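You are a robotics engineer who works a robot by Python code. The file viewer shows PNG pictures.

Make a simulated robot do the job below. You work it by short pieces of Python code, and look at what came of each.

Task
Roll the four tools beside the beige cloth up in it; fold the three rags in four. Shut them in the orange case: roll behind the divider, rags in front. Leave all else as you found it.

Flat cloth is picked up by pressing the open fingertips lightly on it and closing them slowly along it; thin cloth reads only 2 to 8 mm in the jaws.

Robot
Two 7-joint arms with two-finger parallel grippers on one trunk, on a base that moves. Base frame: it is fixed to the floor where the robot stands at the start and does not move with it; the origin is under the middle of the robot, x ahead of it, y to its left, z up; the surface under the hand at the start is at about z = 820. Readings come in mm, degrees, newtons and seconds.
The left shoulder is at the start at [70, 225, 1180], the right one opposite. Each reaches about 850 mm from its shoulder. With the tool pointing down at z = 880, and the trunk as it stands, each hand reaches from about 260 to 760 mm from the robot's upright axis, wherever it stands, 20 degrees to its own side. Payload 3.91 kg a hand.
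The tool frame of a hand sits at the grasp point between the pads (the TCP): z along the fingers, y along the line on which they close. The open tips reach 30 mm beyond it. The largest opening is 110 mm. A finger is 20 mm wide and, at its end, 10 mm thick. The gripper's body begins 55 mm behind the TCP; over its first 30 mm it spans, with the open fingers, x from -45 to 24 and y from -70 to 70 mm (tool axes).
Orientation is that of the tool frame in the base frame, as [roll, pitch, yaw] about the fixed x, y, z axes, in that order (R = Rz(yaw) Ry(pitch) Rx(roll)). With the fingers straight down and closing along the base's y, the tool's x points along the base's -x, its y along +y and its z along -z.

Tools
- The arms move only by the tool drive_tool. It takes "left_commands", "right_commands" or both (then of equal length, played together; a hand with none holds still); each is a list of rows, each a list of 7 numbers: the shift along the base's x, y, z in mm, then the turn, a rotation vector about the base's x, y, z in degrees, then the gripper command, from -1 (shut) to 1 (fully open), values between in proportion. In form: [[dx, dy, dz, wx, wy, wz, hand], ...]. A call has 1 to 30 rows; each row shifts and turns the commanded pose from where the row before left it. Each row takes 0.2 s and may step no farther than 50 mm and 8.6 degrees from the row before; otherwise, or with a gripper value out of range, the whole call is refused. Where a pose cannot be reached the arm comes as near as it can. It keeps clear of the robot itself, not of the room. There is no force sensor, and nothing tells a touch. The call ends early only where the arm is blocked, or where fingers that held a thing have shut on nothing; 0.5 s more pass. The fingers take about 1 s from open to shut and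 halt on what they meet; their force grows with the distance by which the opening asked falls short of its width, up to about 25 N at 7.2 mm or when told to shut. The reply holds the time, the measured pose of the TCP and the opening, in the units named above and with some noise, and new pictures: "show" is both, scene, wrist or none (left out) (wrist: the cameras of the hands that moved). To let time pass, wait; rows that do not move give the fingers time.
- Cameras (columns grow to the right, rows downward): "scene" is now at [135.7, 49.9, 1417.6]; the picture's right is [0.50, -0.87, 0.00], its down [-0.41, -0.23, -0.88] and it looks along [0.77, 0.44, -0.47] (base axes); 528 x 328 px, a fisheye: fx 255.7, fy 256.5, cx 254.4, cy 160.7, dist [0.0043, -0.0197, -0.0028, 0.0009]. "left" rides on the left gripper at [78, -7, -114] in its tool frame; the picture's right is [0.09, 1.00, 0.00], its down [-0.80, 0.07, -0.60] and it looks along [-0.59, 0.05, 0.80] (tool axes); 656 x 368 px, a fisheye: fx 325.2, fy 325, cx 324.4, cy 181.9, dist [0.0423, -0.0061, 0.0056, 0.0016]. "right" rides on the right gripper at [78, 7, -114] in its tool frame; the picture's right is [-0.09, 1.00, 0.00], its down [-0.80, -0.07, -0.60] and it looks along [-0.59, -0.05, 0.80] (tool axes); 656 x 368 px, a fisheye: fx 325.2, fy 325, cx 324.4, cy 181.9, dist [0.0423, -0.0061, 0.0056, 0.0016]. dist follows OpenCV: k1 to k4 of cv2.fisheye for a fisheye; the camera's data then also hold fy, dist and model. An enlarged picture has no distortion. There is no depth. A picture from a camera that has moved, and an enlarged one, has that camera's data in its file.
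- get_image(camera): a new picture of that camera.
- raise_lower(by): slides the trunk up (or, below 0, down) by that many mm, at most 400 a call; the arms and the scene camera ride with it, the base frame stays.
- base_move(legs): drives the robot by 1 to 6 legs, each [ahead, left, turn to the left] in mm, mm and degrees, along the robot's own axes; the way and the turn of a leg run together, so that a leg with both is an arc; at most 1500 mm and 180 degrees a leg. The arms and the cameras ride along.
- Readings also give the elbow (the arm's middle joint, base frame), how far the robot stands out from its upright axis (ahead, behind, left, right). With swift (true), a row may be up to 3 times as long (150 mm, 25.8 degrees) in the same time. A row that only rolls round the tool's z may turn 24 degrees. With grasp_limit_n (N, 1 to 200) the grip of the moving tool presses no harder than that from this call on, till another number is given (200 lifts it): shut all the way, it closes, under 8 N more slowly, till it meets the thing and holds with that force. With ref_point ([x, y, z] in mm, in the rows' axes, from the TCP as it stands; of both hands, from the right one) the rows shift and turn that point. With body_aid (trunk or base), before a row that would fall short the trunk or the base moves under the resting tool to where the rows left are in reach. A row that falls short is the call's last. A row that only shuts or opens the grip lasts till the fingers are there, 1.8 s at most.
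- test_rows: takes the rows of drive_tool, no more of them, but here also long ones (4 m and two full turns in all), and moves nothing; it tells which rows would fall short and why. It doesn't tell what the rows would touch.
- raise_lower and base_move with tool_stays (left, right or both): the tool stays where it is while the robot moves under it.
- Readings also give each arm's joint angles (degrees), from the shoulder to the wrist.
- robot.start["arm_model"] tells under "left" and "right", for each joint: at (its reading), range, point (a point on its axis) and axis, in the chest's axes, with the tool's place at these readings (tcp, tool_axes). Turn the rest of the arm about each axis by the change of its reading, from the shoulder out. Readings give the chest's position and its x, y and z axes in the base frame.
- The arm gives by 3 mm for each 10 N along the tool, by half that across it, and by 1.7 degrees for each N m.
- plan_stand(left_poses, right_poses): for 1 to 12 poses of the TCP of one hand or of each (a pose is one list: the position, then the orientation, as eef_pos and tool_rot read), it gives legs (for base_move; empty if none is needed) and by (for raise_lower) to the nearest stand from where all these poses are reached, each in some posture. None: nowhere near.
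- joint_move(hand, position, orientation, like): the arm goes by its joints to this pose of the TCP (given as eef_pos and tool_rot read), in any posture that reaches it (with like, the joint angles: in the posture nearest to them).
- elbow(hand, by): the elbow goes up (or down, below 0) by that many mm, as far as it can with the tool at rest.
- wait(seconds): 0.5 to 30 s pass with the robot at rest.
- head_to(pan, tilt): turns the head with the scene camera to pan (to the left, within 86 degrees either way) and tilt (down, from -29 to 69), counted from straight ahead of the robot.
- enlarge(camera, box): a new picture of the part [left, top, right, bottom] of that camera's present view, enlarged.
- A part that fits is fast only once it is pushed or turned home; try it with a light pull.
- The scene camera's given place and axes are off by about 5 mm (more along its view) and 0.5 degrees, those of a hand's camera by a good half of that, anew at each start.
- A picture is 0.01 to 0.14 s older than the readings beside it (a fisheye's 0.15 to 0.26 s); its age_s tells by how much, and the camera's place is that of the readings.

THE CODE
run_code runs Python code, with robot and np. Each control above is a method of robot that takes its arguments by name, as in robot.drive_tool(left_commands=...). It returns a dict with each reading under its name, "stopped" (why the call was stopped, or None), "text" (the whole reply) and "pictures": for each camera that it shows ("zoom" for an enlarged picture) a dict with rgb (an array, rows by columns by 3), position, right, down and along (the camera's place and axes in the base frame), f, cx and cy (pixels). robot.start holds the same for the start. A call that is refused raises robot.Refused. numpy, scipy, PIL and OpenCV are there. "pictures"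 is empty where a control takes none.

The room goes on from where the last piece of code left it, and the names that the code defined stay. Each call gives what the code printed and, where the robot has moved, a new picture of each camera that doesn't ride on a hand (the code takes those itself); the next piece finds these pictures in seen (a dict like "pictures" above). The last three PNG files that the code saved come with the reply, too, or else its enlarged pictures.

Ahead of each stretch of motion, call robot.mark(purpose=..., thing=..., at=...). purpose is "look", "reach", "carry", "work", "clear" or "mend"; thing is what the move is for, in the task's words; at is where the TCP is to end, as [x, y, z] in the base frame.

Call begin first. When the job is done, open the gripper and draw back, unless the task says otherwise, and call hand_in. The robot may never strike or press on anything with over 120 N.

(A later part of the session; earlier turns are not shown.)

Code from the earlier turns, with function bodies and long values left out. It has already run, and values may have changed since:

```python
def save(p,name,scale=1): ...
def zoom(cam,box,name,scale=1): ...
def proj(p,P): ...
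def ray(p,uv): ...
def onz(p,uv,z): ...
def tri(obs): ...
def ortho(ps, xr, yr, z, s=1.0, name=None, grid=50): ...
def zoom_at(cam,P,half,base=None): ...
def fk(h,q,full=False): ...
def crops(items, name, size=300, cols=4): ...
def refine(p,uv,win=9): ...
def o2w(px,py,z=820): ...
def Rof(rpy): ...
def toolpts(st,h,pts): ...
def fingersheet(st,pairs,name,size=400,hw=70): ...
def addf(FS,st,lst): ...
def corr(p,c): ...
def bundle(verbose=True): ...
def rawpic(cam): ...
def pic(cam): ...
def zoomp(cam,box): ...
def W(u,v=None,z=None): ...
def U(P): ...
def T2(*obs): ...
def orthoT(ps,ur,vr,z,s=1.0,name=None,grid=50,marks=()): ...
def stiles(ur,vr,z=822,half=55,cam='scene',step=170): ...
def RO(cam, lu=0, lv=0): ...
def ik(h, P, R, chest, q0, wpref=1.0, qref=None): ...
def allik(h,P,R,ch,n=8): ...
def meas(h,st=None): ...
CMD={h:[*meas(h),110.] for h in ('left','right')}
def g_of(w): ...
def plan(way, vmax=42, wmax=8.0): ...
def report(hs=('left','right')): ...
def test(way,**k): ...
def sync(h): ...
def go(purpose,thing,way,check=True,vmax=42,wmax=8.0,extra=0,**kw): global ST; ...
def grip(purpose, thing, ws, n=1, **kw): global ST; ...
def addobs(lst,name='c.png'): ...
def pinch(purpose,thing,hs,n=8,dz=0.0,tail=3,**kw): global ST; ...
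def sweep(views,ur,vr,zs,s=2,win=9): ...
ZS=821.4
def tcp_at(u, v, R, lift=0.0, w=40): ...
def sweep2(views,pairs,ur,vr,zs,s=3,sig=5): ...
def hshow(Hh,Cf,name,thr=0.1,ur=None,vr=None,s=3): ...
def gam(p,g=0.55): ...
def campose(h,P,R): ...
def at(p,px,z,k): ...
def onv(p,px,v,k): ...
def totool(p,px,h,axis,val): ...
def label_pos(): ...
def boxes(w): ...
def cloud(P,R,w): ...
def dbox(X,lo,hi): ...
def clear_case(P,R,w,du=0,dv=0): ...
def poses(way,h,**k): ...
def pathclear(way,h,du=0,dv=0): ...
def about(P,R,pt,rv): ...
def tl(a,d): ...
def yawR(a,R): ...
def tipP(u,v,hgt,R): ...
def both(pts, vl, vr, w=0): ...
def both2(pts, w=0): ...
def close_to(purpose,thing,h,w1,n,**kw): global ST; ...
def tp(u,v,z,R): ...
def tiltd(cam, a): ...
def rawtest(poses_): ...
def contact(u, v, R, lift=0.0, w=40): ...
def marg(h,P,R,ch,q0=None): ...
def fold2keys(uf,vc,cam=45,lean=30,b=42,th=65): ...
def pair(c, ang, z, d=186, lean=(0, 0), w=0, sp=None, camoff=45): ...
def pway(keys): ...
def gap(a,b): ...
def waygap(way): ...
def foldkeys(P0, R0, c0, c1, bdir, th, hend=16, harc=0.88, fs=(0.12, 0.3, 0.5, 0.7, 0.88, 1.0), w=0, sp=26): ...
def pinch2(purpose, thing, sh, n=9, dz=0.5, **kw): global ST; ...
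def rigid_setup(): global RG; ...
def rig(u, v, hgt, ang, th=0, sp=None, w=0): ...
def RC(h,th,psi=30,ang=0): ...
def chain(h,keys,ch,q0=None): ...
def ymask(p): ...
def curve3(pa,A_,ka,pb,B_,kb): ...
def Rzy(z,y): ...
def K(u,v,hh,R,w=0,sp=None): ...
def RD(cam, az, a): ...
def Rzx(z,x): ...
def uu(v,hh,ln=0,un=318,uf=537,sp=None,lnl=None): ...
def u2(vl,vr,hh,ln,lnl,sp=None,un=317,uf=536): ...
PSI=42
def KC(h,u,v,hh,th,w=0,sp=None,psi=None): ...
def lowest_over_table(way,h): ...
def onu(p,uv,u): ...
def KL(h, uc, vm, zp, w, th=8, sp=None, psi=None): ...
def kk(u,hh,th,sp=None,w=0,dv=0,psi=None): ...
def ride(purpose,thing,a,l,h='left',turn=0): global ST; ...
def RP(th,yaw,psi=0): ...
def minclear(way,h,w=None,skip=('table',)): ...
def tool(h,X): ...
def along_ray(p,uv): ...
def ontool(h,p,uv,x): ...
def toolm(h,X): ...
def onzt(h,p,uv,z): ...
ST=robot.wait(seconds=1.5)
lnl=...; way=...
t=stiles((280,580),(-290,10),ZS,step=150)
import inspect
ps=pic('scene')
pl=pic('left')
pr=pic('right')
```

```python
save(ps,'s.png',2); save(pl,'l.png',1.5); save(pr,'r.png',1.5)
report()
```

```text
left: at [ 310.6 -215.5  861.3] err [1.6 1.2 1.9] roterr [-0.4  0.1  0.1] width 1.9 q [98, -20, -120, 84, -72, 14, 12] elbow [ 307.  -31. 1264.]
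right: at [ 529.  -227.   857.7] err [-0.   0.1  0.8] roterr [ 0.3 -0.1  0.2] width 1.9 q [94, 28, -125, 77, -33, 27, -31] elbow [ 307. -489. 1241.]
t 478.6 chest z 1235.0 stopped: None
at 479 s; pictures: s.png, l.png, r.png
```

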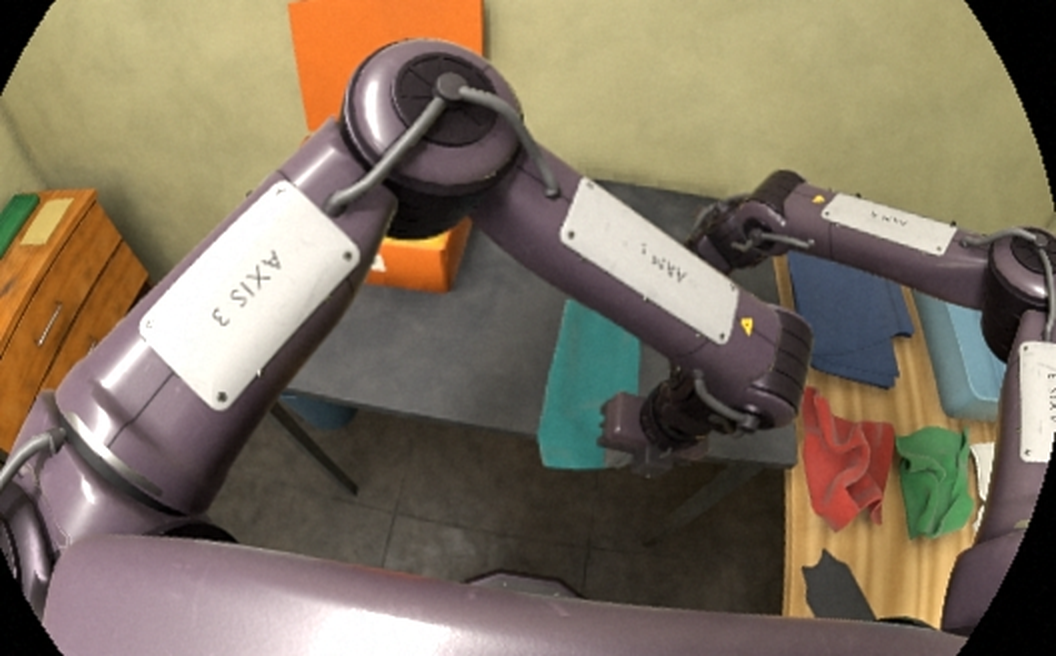

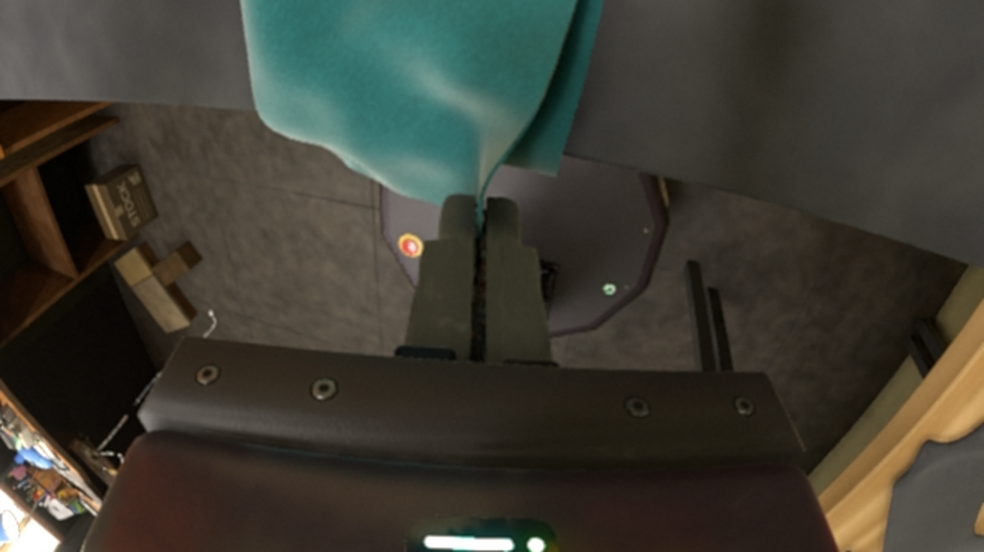

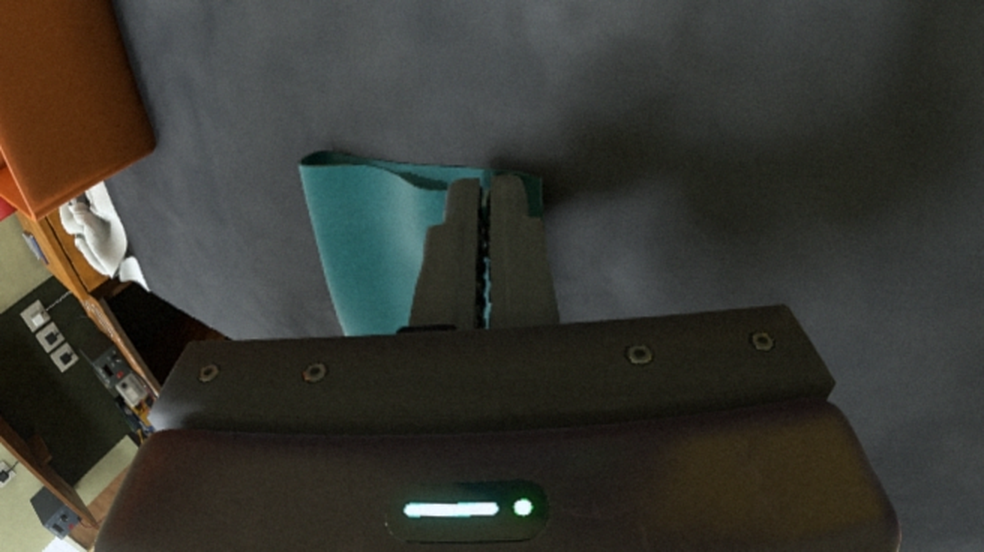

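```python
grip('clear','teal rag',{'left':14,'right':14})
Pl,Rl,_=CMD['left']; Pr,Rr,_=CMD['right']
way={'left':[(Pl-34*Rl[:,2]+[0,-4,0],None,20,22),K(296,-150,75,RD(45,-45,22),40),KC('left',274,-112,35,40,54),KC('left',280,-118,4,15,56,25)],
     'right':[(Pr-34*Rr[:,2]+[0,-4,0],None,20,22),K(400,-275,90,RD(-45,60,35),40),KC('right',279,-245,40,40,54),KC('right',280,-230,4,15,56,25)]}
waygap(way); print(lowest_over_table(way,'left'),lowest_over_table(way,'right'))
go('reach','teal rag',way,extra=1)
pl=pic('left'); pr=pic('right'); ps=pic('scene')
save(ps,'s.png',2); save(pl,'l.png',1.5); save(pr,'r.png',1.5)
```

```text
left: at [ 310.4 -215.9  860.6] err [1.4 0.9 1.2] roterr [-0.4  0.1  0.1] width 14.1 q [98, -20, -120, 84, -72, 14, 12] elbow [ 307.  -32. 1263.]
right: at [ 529.1 -227.1  857.8] err [ 0.1 -0.   0.9] roterr [0.3 0.  0.2] width 14.1 q [94, 28, -125, 77, -33, 27, -31] elbow [ 307. -489. 1241.]
t 479.4 chest z 1235.0 stopped: None
hand gap 73.9
30.6 20.6
18 rows: every row is in reach
left: at [259.5 -96.8 833.1] err [1.1 1.2 1.9] roterr [-0.1 -0.1 -0.3] width 57.0 q [34, 48, -125, 113, 63, -2, -47] elbow [ 138.  301. 1053.]
right: at [ 258.1 -249.7  832.1] err [-0.3  0.4  0.9] roterr [ 0.3 -0.3  0.3] width 57.0 q [31, 61, -122, 114, 60, 8, -43] elbow [ 107. -618. 1094.]
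t 483.7 chest z 1234.8 stopped: None
at 484 s; pictures: scene, s.png, l.png, r.png
```

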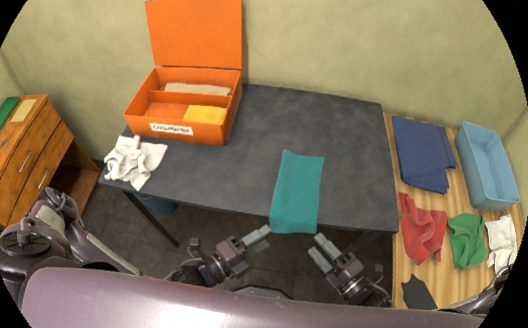

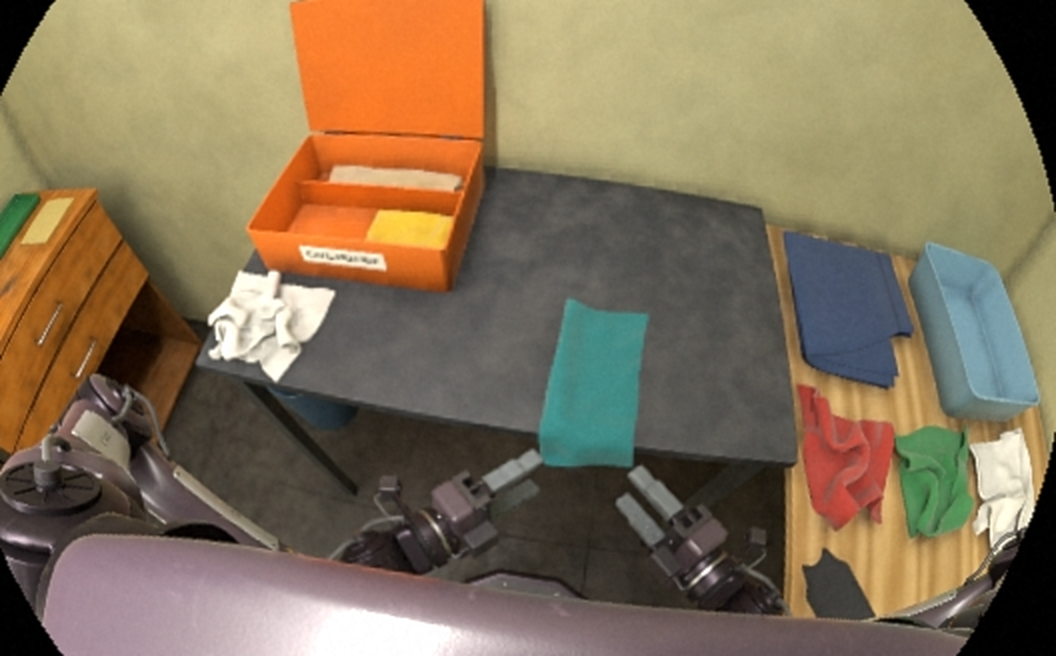

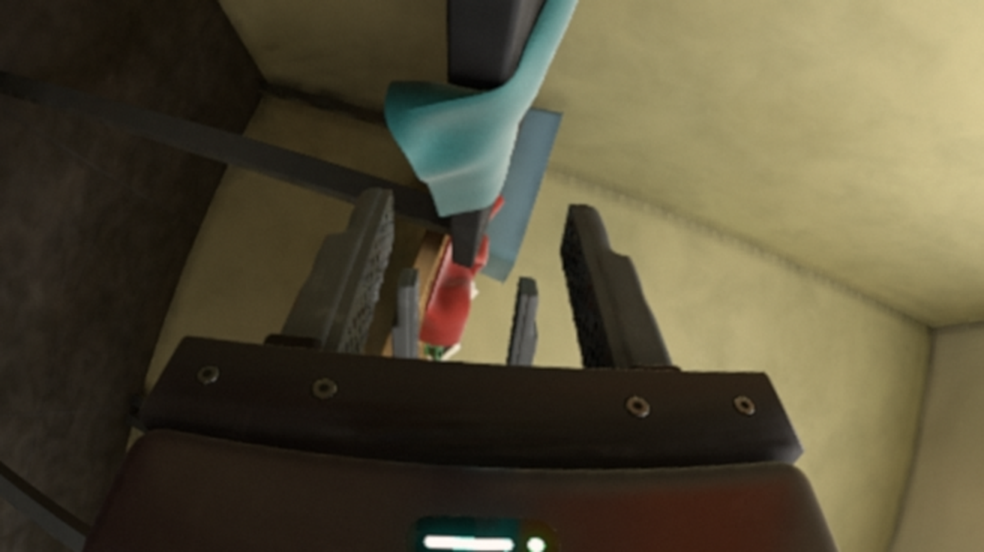

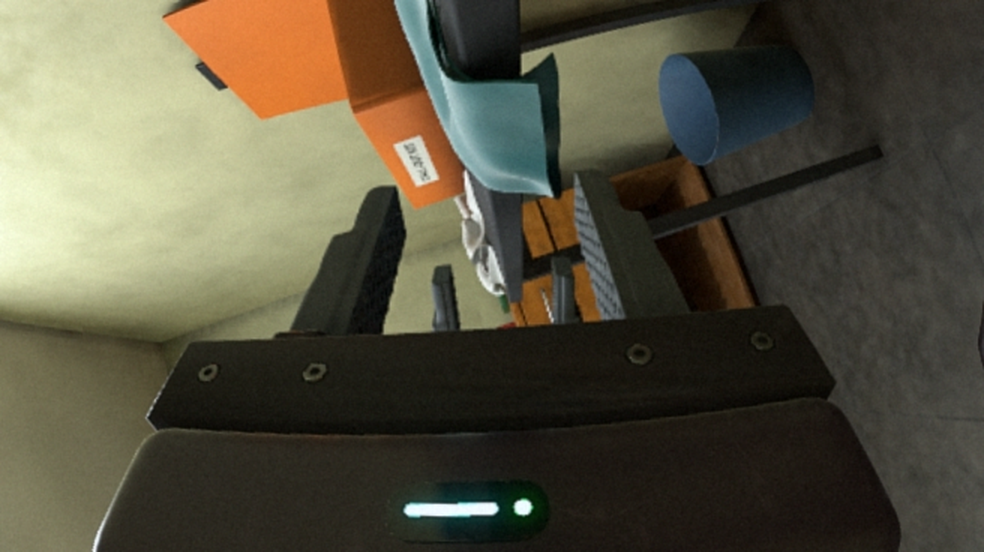

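```python
zl=zoomp('left',[230,20,400,190]); zr=zoomp('right',[250,10,420,180])
save(zl,'zl.png'); save(zr,'zr.png'); print(zl['rgb'].shape, zr['rgb'].shape)
T=stiles((280,620),(-340,0),822)
orthoT(T,(270,600),(-320,-40),822,s=3,name='o.png',grid=20)
```

```text
(656, 656, 3) (656, 656, 3)
at 484 s; pictures: zl.png, zr.png, o.png
```

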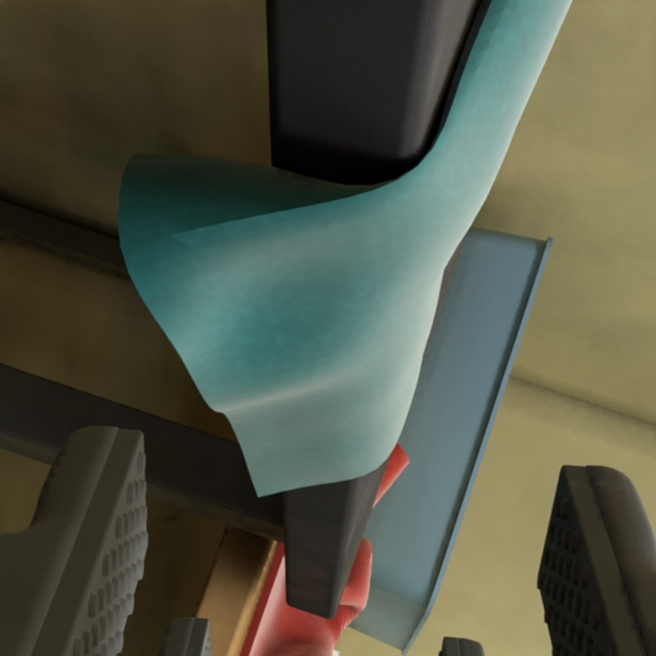

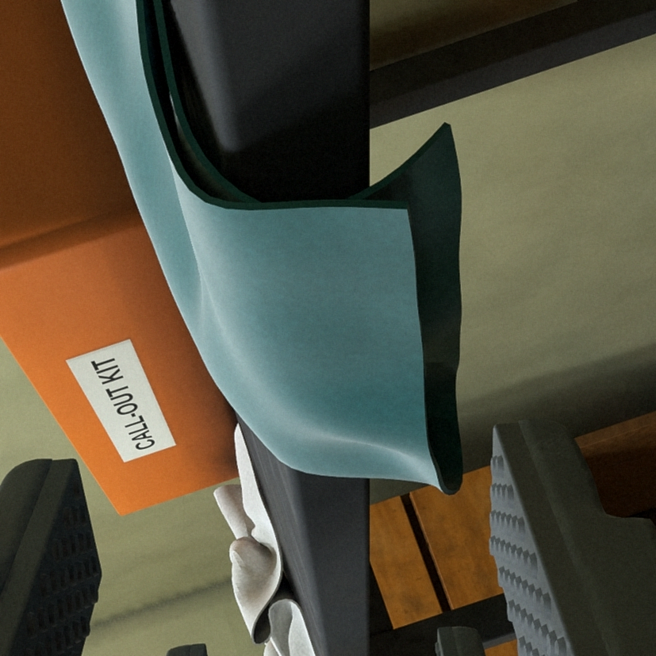

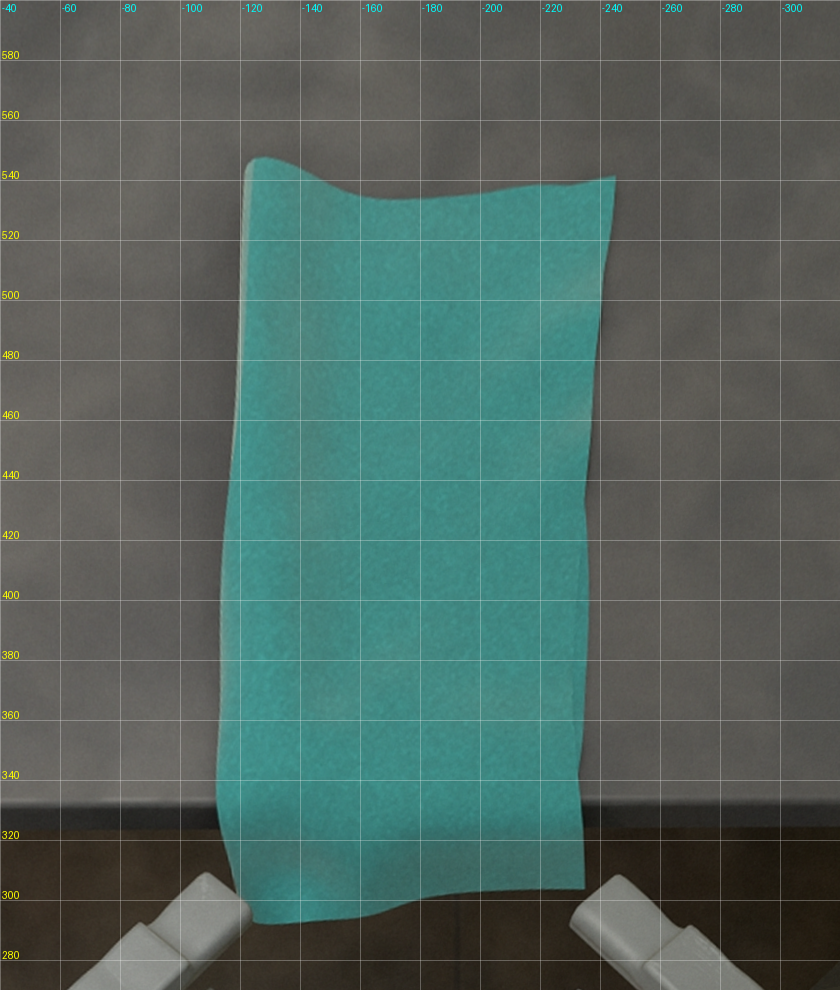

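```python
def T3(obs):
    X,e=tri(obs); return U(X).round(1),e
print('top corner',T3([(zl,(258,496)),(zr,(408,208))]))
for a in [(132,155),(120,200),(122,250),(150,310),(215,410)]:
  for b in [(450,492),(460,470),(432,470),(426,400),(461,330)]:
    r=T3([(zl,a),(zr,b)])
    if max(r[1])<1.5: print(a,b,r)
def onv(p,uv,v):
    o,d=along_ray(p,uv); return (o+d*(v-o[1])/d[1]).round(1)
for v in (-232,-227,-222): print('lower corner',onv(zr,(447,123),v))
for v in (-118,-125,-135): print('crease',onv(zr,(450,492),v),onv(zl,(132,155),v),onv(zl,(120,220),v))
```

```text
top corner (array([ 314.3, -239.5,  797.2]), [1.8, 1.8])
(132, 155) (432, 470) (array([ 319.3, -109.5,  781.5]), [0.3, 0.3])
(132, 155) (461, 330) (array([ 338.3, -142.3,  769.8]), [0.2, 0.2])
(120, 200) (450, 492) (array([ 312.3, -111.4,  780.6]), [1.0, 1.0])
(122, 250) (450, 492) (array([ 309.3, -119.6,  781.6]), [0.3, 0.3])
(122, 250) (460, 470) (array([ 312.1, -125.9,  779.1]), [0.8, 0.8])
(150, 310) (450, 492) (array([ 306.1, -131.5,  784.7]), [1.3, 1.3])
(150, 310) (432, 470) (array([ 309.6, -136.4,  785.6]), [1.3, 1.3])
(150, 310) (461, 330) (array([ 324.5, -170.6,  776. ]), [1.4, 1.4])
(215, 410) (426, 400) (array([ 310.6, -178.1,  791.5]), [1.1, 1.1])
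lower corner [ 329.5 -232.   783.4]
lower corner [ 332.9 -227.   781.8]
lower corner [ 336.3 -222.   780.2]
crease [ 309.7 -118.   781.1] [ 324.1 -118.   778.3] [ 313.2 -118.   780.4]
crease [ 307.5 -125.   782.4] [ 328.1 -125.   775.8] [ 316.8 -125.   778. ]
crease [ 304.3 -135.   784.3] [ 334.  -135.   772.3] [ 321.9 -135.   774.6]
at 484 s; pictures: none, as the robot has not moved
```

```python
vl,vr=-150,-200
def kl(uc,zp,w,sp=None,dv=0,dzr=0): return [KL('left',uc,vl+dv,zp,w,sp=sp),KL('right',uc,vr-dv,zp+dzr,w,sp=sp)]
way=pway([kl(300,766,80,24,dv=22,dzr=3),kl(326,763,80,22,dv=10,dzr=4),kl(350,765,80,14,dzr=5),kl(349,773,76,8,dzr=5),kl(341,778,72,9,dzr=4),kl(331,785,66,10,dzr=2),kl(323,794,62,10,dzr=1),kl(317,804,56,10)])
waygap(way); print(lowest_over_table(way,'left'),lowest_over_table(way,'right'))
for h in way:
    for P,R,w in poses(way,h)[::2]:
        X=cloud(P,R,w); print(h,P.round(),round(w),round(float(dbox(X,(333,-467,795),(830,426,819.4))),1))
test(way)
```

```text
hand gap 35.1
9.4 7.8
left [ 271. -105.  813.] 74 36.9
left [ 307. -122.  807.] 80 22.9
left [ 327. -130.  810.] 79 11.1
left [ 314. -130.  819.] 70 14.2
left [ 298. -130.  829.] 62 10.2
right [ 271. -245.  816.] 74 38.6
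right [ 307. -228.  811.] 80 26.9
right [ 327. -220.  815.] 79 11.5
right [ 314. -220.  822.] 70 10.8
right [ 298. -220.  830.] 62 10.1
10 rows: every row is in reach
at 484 s; pictures: scene
```

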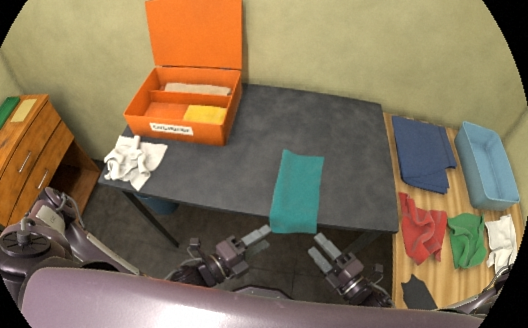

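```python
way=pway([kl(296,766,80,10,dv=24,dzr=3),kl(322,763,80,14,dv=12,dzr=4),kl(350,764,80,12,dzr=5),kl(349,773,78,7,dzr=5),kl(341,778,76,7,dzr=4),kl(331,785,72,8,dzr=2),kl(323,794,68,9,dzr=1),kl(317,804,62,9)])
go('reach','teal rag',way,extra=1)
zl=zoomp('left',[230,20,430,220]); zr=zoomp('right',[230,10,430,210])
save(zl,'zl.png'); save(zr,'zr.png')
zs=zoom_at('scene',W(320,-175,820),45); save(zs,'zs.png')
```

```text
14 rows: every row is in reach
left: at [ 294.  -128.3  840.7] err [1.4 1.6 2. ] roterr [-0.1 -0.1 -0.3] width 62.3 q [33, 42, -119, 108, 63, -2, -50] elbow [ 149.  276. 1034.]
right: at [ 292.7 -219.4  839.8] err [0.  0.7 1.1] roterr [ 0.1 -0.2 -0. ] width 61.9 q [32, 54, -118, 110, 62, 6, -46] elbow [ 125. -597. 1070.]
t 487.2 chest z 1235.4 stopped: None
at 487 s; pictures: scene, zl.png, zr.png, zs.png
```

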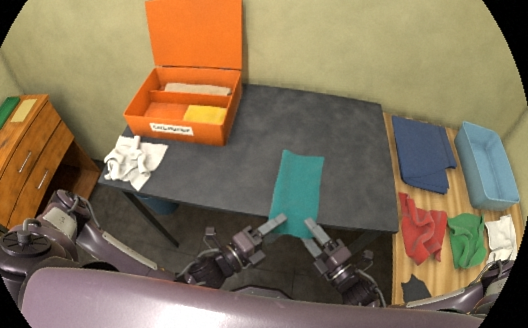

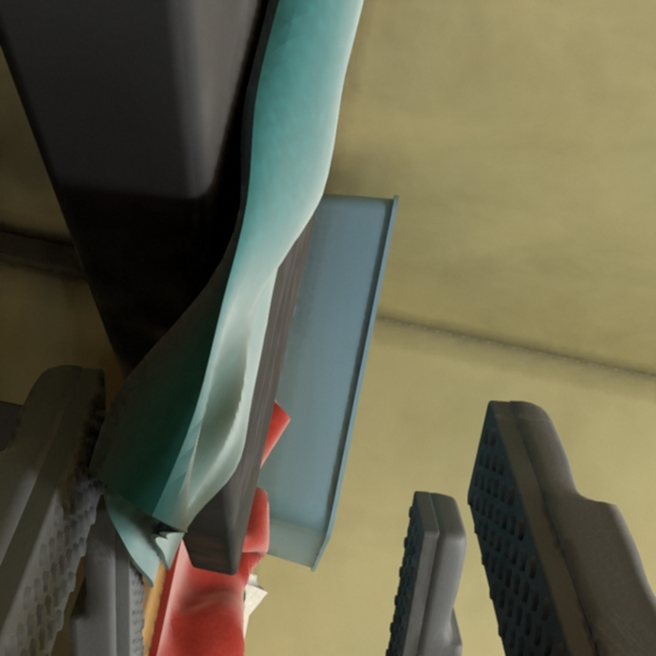

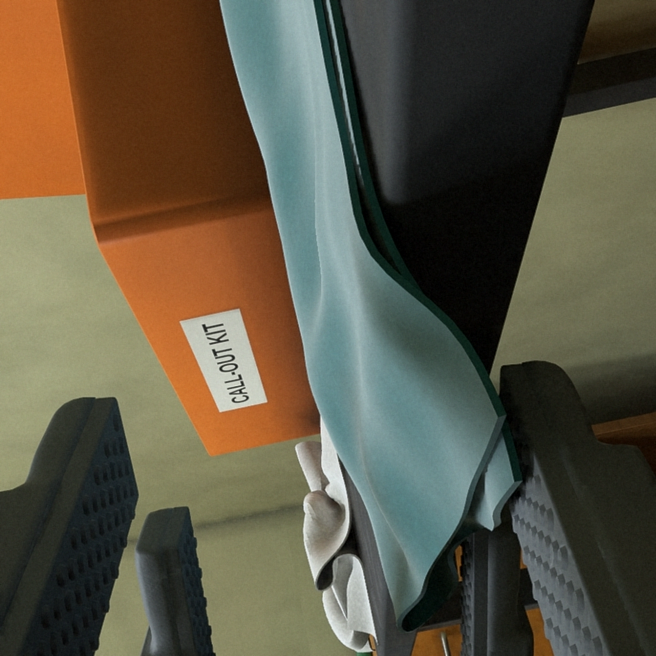

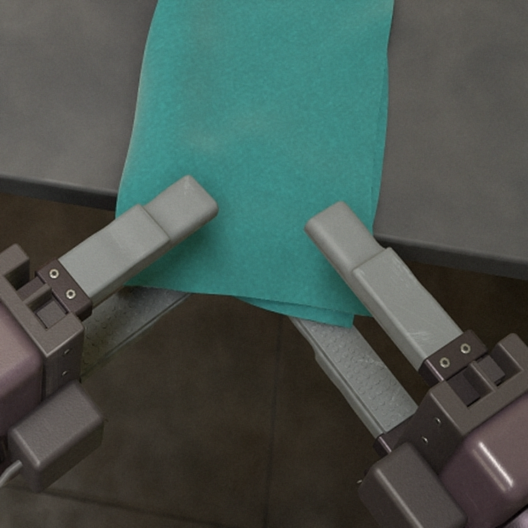

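```python
way=pway([kl(315,812,52,7),kl(317,818.5,38,7),kl(322,819.5,24,6),kl(323,819.5,4,6)])
go('reach','teal rag',way)
grip('reach','teal rag',{'left':0,'right':0})
zl=zoomp('left',[230,20,430,220]); zr=zoomp('right',[230,10,430,210])
save(zl,'zl.png'); save(zr,'zr.png')
T=stiles((280,620),(-340,0),822)
orthoT(T,(250,600),(-320,-40),822,s=3,name='o.png',grid=20)
```

```text
5 rows: every row is in reach
left: at [ 295.5 -128.5  827.8] err [0.9 1.4 2.3] roterr [-0.   0.1 -0.3] width 4.2 q [32, 41, -118, 105, 63, -2, -49] elbow [ 148.  272. 1029.]
right: at [ 294.1 -219.8  826.6] err [-0.5  0.3  1.1] roterr [ 0.1 -0.1 -0. ] width 4.2 q [30, 53, -117, 107, 62, 7, -44] elbow [ 125. -592. 1063.]
t 488.6 chest z 1235.5 stopped: None
left: at [ 295.1 -128.1  827.1] err [0.6 1.9 1.6] roterr [ 0.1 -0.4 -0.3] width 2.7 q [32, 41, -118, 104, 63, -1, -49] elbow [ 148.  272. 1028.]
right: at [ 293.9 -219.3  827.2] err [-0.7  0.8  1.7] roterr [ 0.2 -0.  -0.1] width 2.7 q [30, 53, -117, 107, 62, 7, -45] elbow [ 125. -592. 1063.]
t 489.3 chest z 1235.5 stopped: None
at 489 s; pictures: scene, zl.png, zr.png, o.png
```

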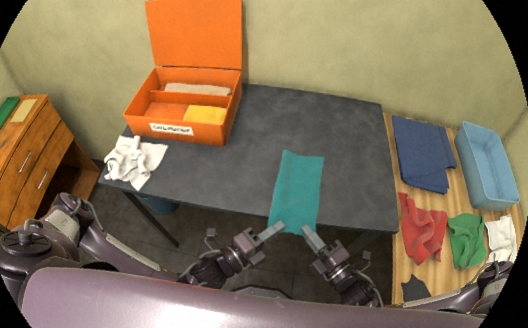

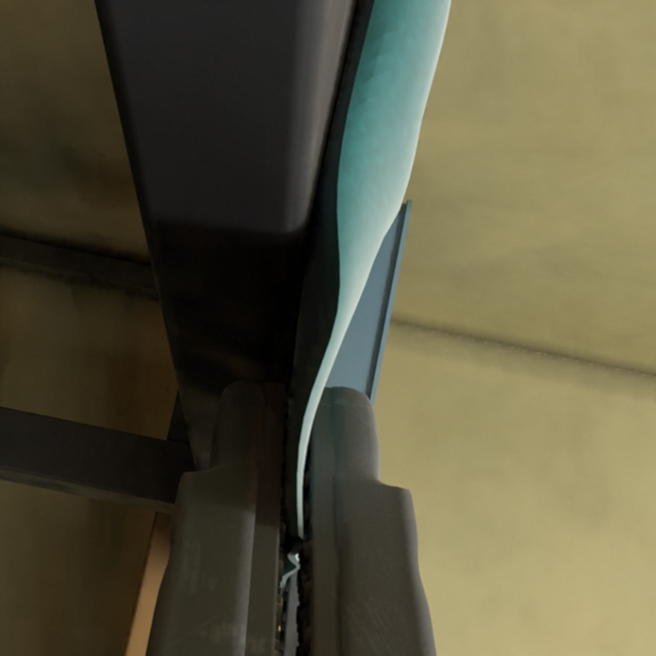

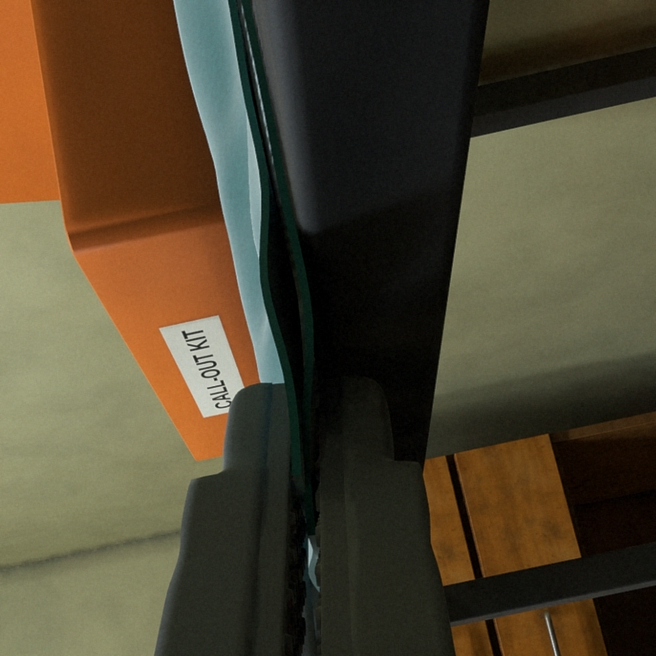

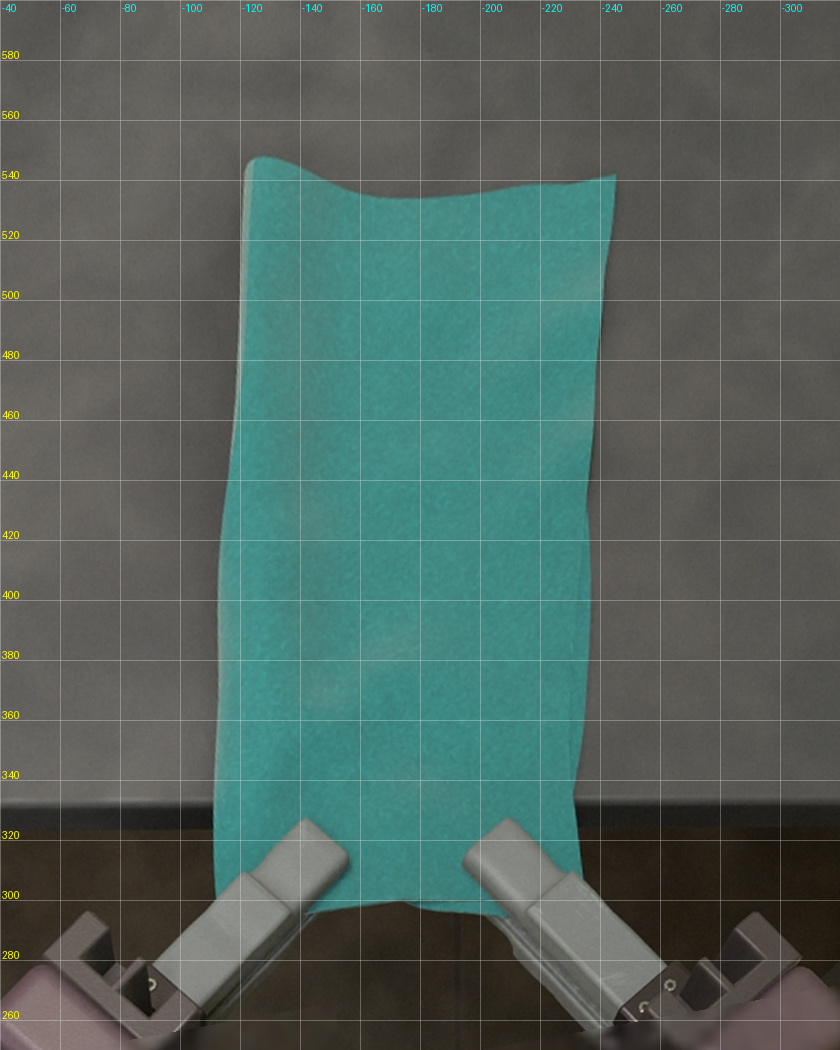

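```python
print(U(ST['chest position']))
keys=[kk(303,18,14,18),kk(280,42,22,22),kk(252,52,30,22),kk(261,78,46,24,dv=1),kk(299,101,70,26,dv=2),kk(350,95,98,28,dv=1),kk(394,58,120,24,dv=-1),kk(401,19,133,18,dv=-2)]
way=pway(keys); test(way); waygap(way); print(lowest_over_table(way,'left'),lowest_over_table(way,'right')); minclear(way,'left')
```

```text
[ -35.03458037 -138.83925302 1235.5       ]
18 rows: every row is in reach
hand gap 35.1
8.3 8.3
{'front': 16.1, 'rear': 219.8, 'right': 15.9, 'left': 342.9, 'div': 152.7, 'floor': 77.0, 'lid': 225.7, 'wall': 263.5, 'table': -29.9}
at 489 s; pictures: scene
```

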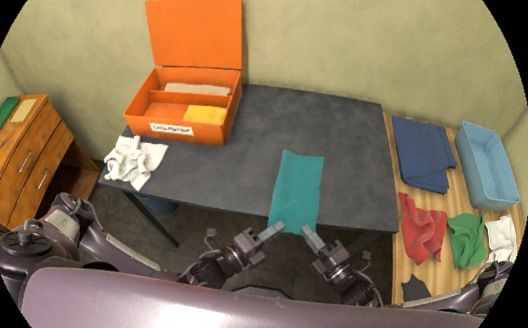

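```python
go('work','teal rag',pway([kk(303,18,14,18),kk(280,42,22,22),kk(253,52,30,18)]),extra=1)
T=stiles((280,620),(-340,0),822)
orthoT(T,(200,530),(-320,-40),822,s=3,name='o.png',grid=20)
pl=pic('left'); pr=pic('right'); save(pl,'l.png',1.5); save(pr,'r.png',1.5)
```

```text
5 rows: every row is in reach
left: at [ 234.7 -128.5  886.1] err [1.  1.4 1.6] roterr [-0.2 -0.2 -0.2] width 2.7 q [36, 52, -122, 131, 54, -19, -47] elbow [ 136.  315. 1069.]
right: at [ 233.4 -219.3  886. ] err [-0.2  0.8  1.5] roterr [ 0.2 -0.3 -0.1] width 2.7 q [37, 70, -124, 135, 48, -7, -43] elbow [  98. -638. 1131.]
t 491.0 chest z 1234.8 stopped: None
at 491 s; pictures: scene, o.png, l.png, r.png
```

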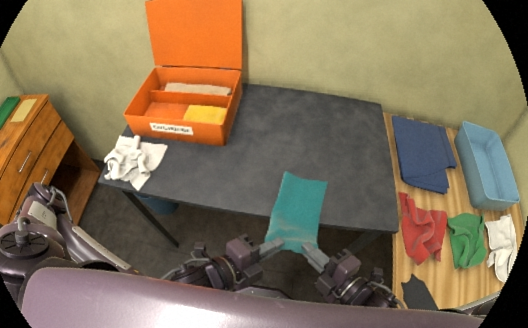

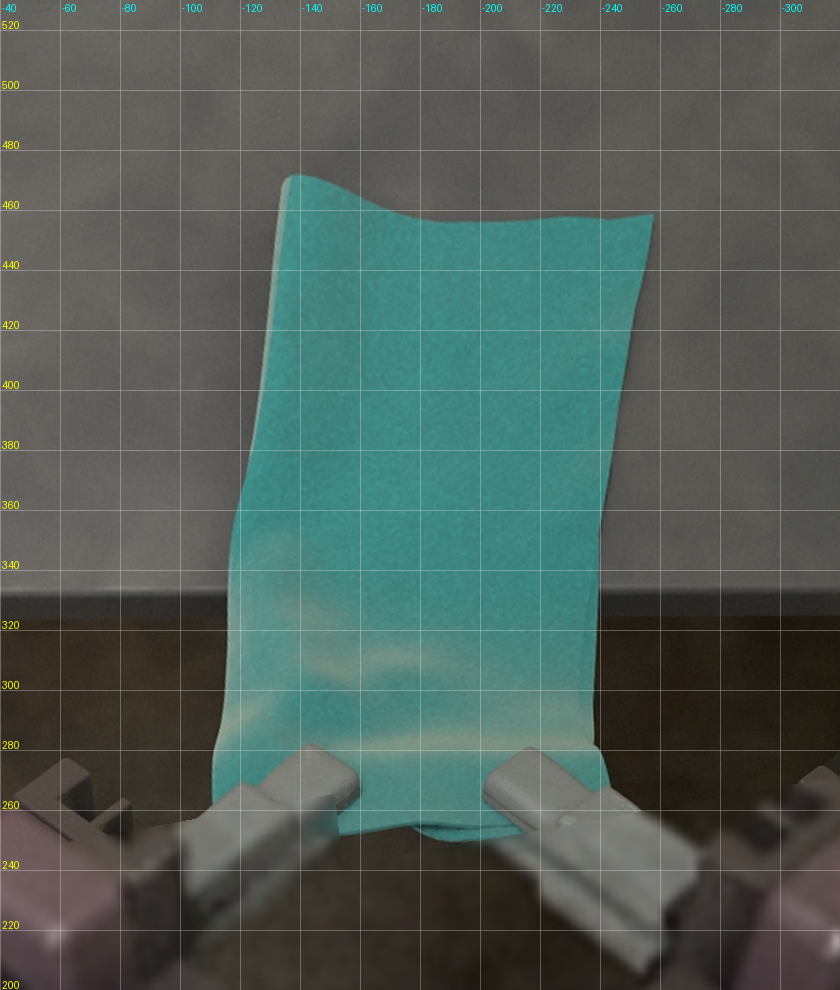

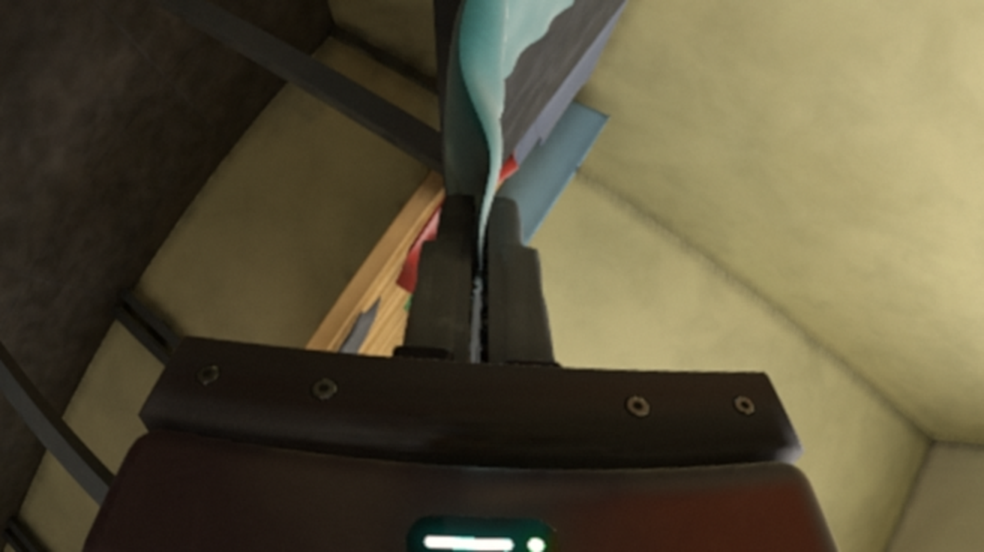

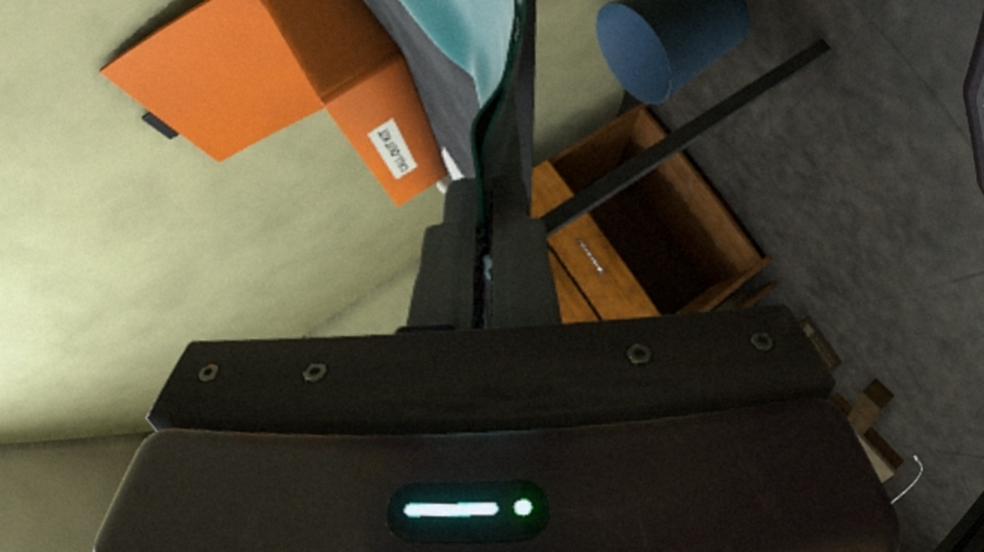

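```python
def kk2(u,hh,th,sp=None,dv=0,ang=0,w=0):
    out=[]; vc=(vl+vr)/2+dv; a=np.radians(ang)
    for h,vv in (('left',vl),('right',vr)):
        d=vv-(vl+vr)/2; R=RC(h,th,PSI,ang)
        out.append(K(u-d*np.sin(a),vc+d*np.cos(a),hh,R,w,sp))
    return out
keys=[kk2(240,69,36,14,dv=0,ang=-2),kk2(258,89,50,20,dv=0,ang=-4),kk2(298,110,72,24,dv=-3,ang=-6),kk2(351,104,98,28,dv=-9,ang=-6),kk2(394,62,120,24,dv=-14,ang=-6),kk2(402,19,133,16,dv=-16,ang=-6)]
way=pway(keys); waygap(way); print(lowest_over_table(way,'left'),lowest_over_table(way,'right')); c=minclear(way,'left')
assert c>10
go('work','teal rag',way,extra=1)
T=stiles((280,620),(-340,0),822)
orthoT(T,(250,530),(-320,-40),822,s=3,name='o.png',grid=20)
pl=pic('left'); pr=pic('right'); save(pl,'l.png',1.5); save(pr,'r.png',1.5)
```

```text
hand gap 35.1
8.3 8.3
{'front': 45.7, 'rear': 216.9, 'right': 44.0, 'left': 367.5, 'div': 142.6, 'floor': 69.3, 'lid': 223.1, 'wall': 248.0, 'table': 8.3}
16 rows: right hand would fall short: row 3, 4, 5, 6, 7 (row 3: joint 3, 4 at its end (1 is at the shoulder); short by 10.0 mm and 4.0 degrees; another posture of the arm reaches the last pose; with body_aid the robot looks for a place from which the rows are in reach)
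Traceback (most recent call last):
  File "code202", line 11, in <module>
    go('work','teal rag',way,extra=1)
    ~~^^^^^^^^^^^^^^^^^^^^^^^^^^^^^^^
  File "code15", line 63, in go
    if check and not test(way,vmax=vmax,wmax=wmax): raise RuntimeError('out of reach')
                                                    ^^^^^^^^^^^^^^^^^^^^^^^^^^^^^^^^^^
RuntimeError: out of reach
at 491 s; pictures: scene
```

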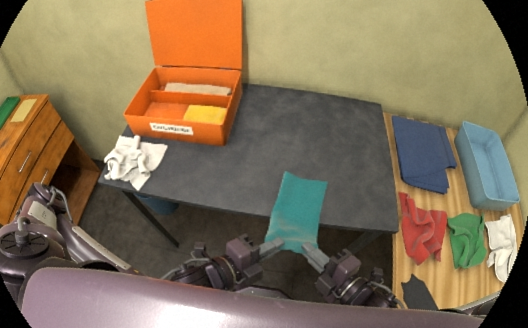

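```python
ride('work','teal rag',-24,0)
T=stiles((280,620),(-340,0),822)
orthoT(T,(200,530),(-320,-40),822,s=3,name='o.png',grid=20)
for h in ('left','right'): print((CMD[h][0]+30*CMD[h][1][:,2]-[0,0,ZS]).round(1))
keys=[kk2(250,82,46,20,dv=0,ang=-2),kk2(296,109,70,24,dv=-3,ang=-4),kk2(351,104,98,28,dv=-9,ang=-6),kk2(394,62,120,24,dv=-14,ang=-6),kk2(402,19,133,16,dv=-16,ang=-6)]
way=pway(keys); test(way)
```

```text
None chest [ -60.7 -138.9 1234.8] moved [-25.4   0.5   0.5]
[ 227.6 -149.5   52.5]
[ 227.7 -200.2   52.1]
15 rows: every row is in reach
at 492 s; pictures: scene, o.png
```

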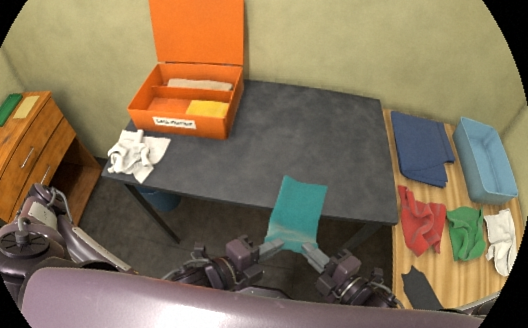

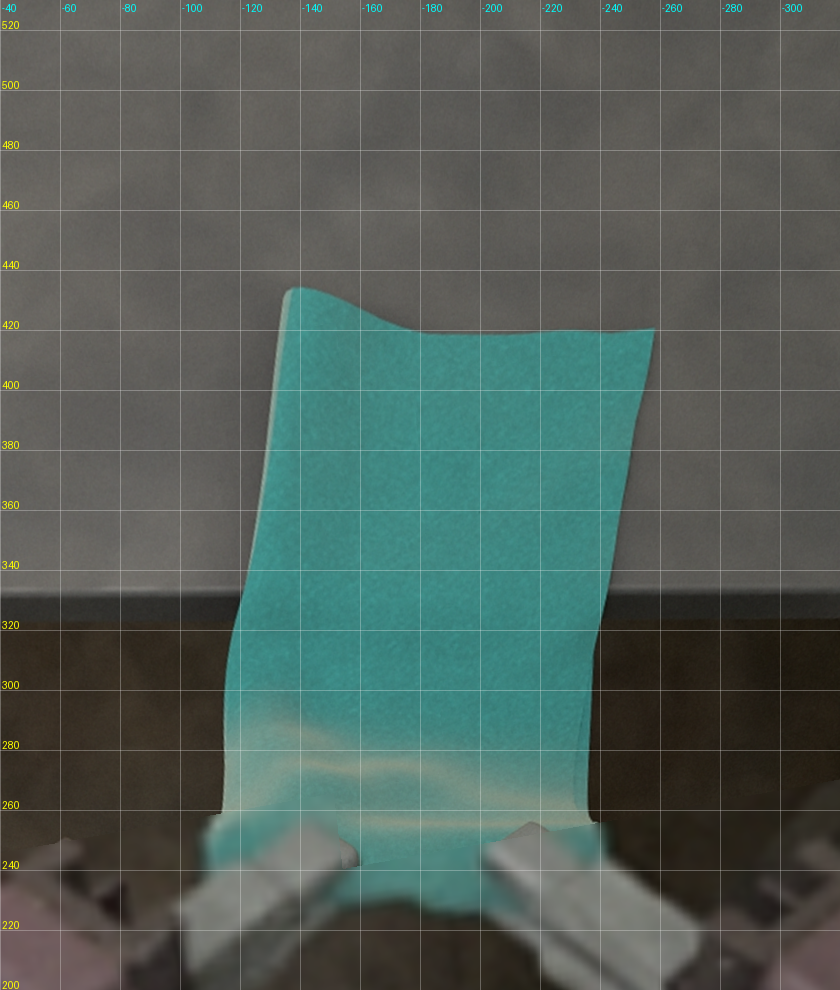

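```python
keys=[kk2(250,86,46,20,dv=0,ang=-2),kk2(296,115,70,24,dv=-3,ang=-4),kk2(348,108,98,28,dv=-9,ang=-6),kk2(383,63,120,22,dv=-14,ang=-6),kk2(390,19,133,15,dv=-16,ang=-6)]
way=pway(keys); assert minclear(way,'left')>10
go('work','teal rag',way,extra=1)
T=stiles((280,620),(-340,0),822)
orthoT(T,(250,530),(-320,-40),822,s=3,name='o.png',grid=20)
pl=pic('left'); pr=pic('right'); save(pl,'l.png',1.5); save(pr,'r.png',1.5)
```

```text
{'front': 44.2, 'rear': 228.0, 'right': 44.0, 'left': 369.3, 'div': 153.7, 'floor': 76.9, 'lid': 234.1, 'wall': 260.0, 'table': 8.3}
16 rows: every row is in reach
left: at [ 411.4 -147.   858.6] err [1.5 0.8 1.9] roterr [-0.1 -0.3 -0. ] width 2.7 q [78, 9, -114, 49, -59, 64, 58] elbow [ 298.  116. 1167.]
right: at [ 400.2 -237.1  857.7] err [-0.2  0.3  1. ] roterr [-0.2 -0.4  0. ] width 2.7 q [62, 32, -77, 60, -83, 37, 44] elbow [ 245. -503. 1112.]
t 500.5 chest z 1234.1 stopped: None
at 501 s; pictures: scene, o.png, l.png, r.png
```

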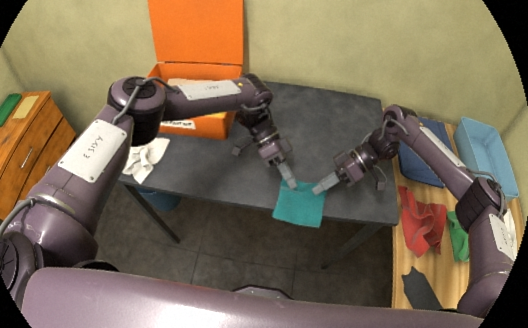

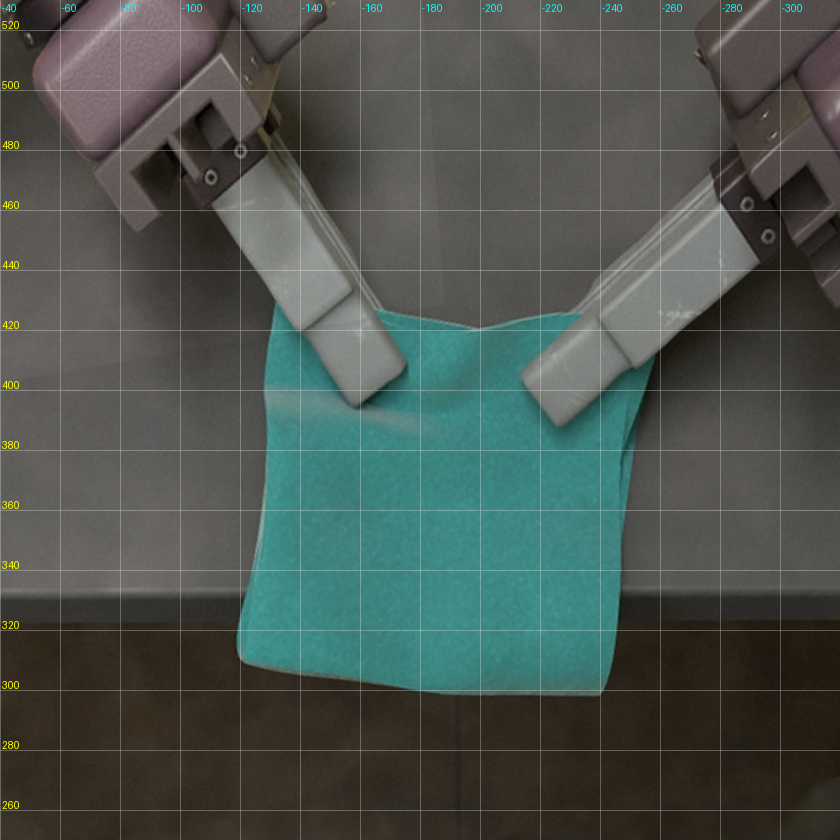

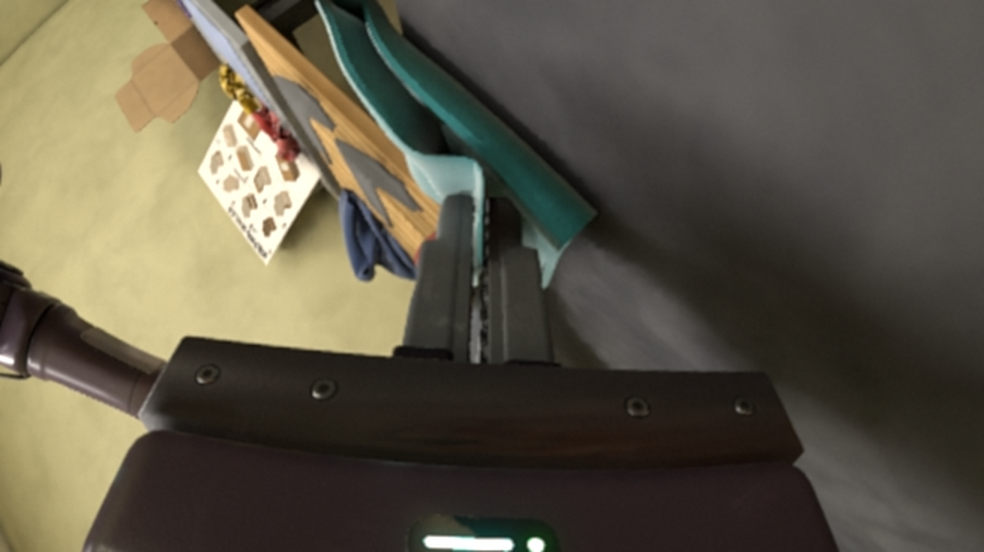

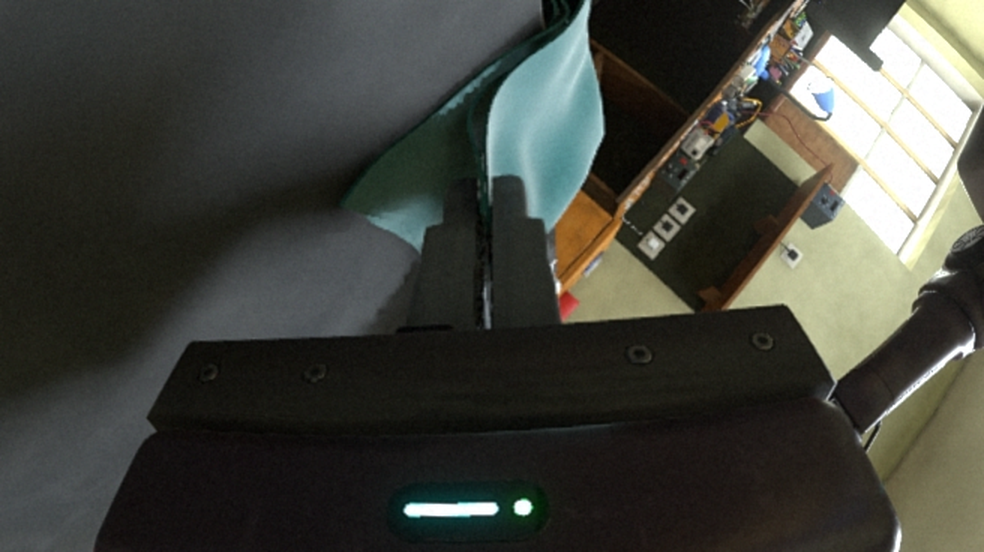

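```python
Pl,Rl,_=CMD['left']; Pr,Rr,_=CMD['right']
old={h:CMD[h][2] for h in CMD}
for h in CMD: CMD[h][2]=12
way={'left':[(Pl-33*Rl[:,2],None,14,14),KC('left',408,-142,85,115,24,30,psi=35),KC('left',350,-150,110,75,40,40,psi=30),KC('left',280,-158,60,35,52,40,psi=28),KC('left',268,-162,2,15,56,25,psi=25)],
     'right':[(Pr-33*Rr[:,2],None,14,14),KC('right',408,-255,75,120,24,30,psi=35),KC('right',415,-290,110,100,30,40,psi=22),KC('right',420,-310,120,90,40,40,psi=15),KC('right',420,-310,120,90,40,40,psi=15)]}
waygap(way); print(lowest_over_table(way,'left'),lowest_over_table(way,'right')); minclear(way,'left'); test(way)
for h in CMD: CMD[h][2]=old[h]
print([ (k,ST[k]) for k in ST if 'stand' in k or 'out' in k])
```

```text
hand gap 52.8
10.1 10.3
{'front': 38.1, 'rear': 207.1, 'right': 28.7, 'left': 346.4, 'div': 137.0, 'floor': 67.5, 'lid': 213.0, 'wall': 242.4, 'table': -33.8}
18 rows: every row is in reach
[("left joints allow a turn about the tool's z of", [290.0, -140.0]), ("right joints allow a turn about the tool's z of", [120.0, -270.0]), ('stands out', [640.0, 260.0, 330.0, 440.0])]
at 501 s; pictures: scene
```

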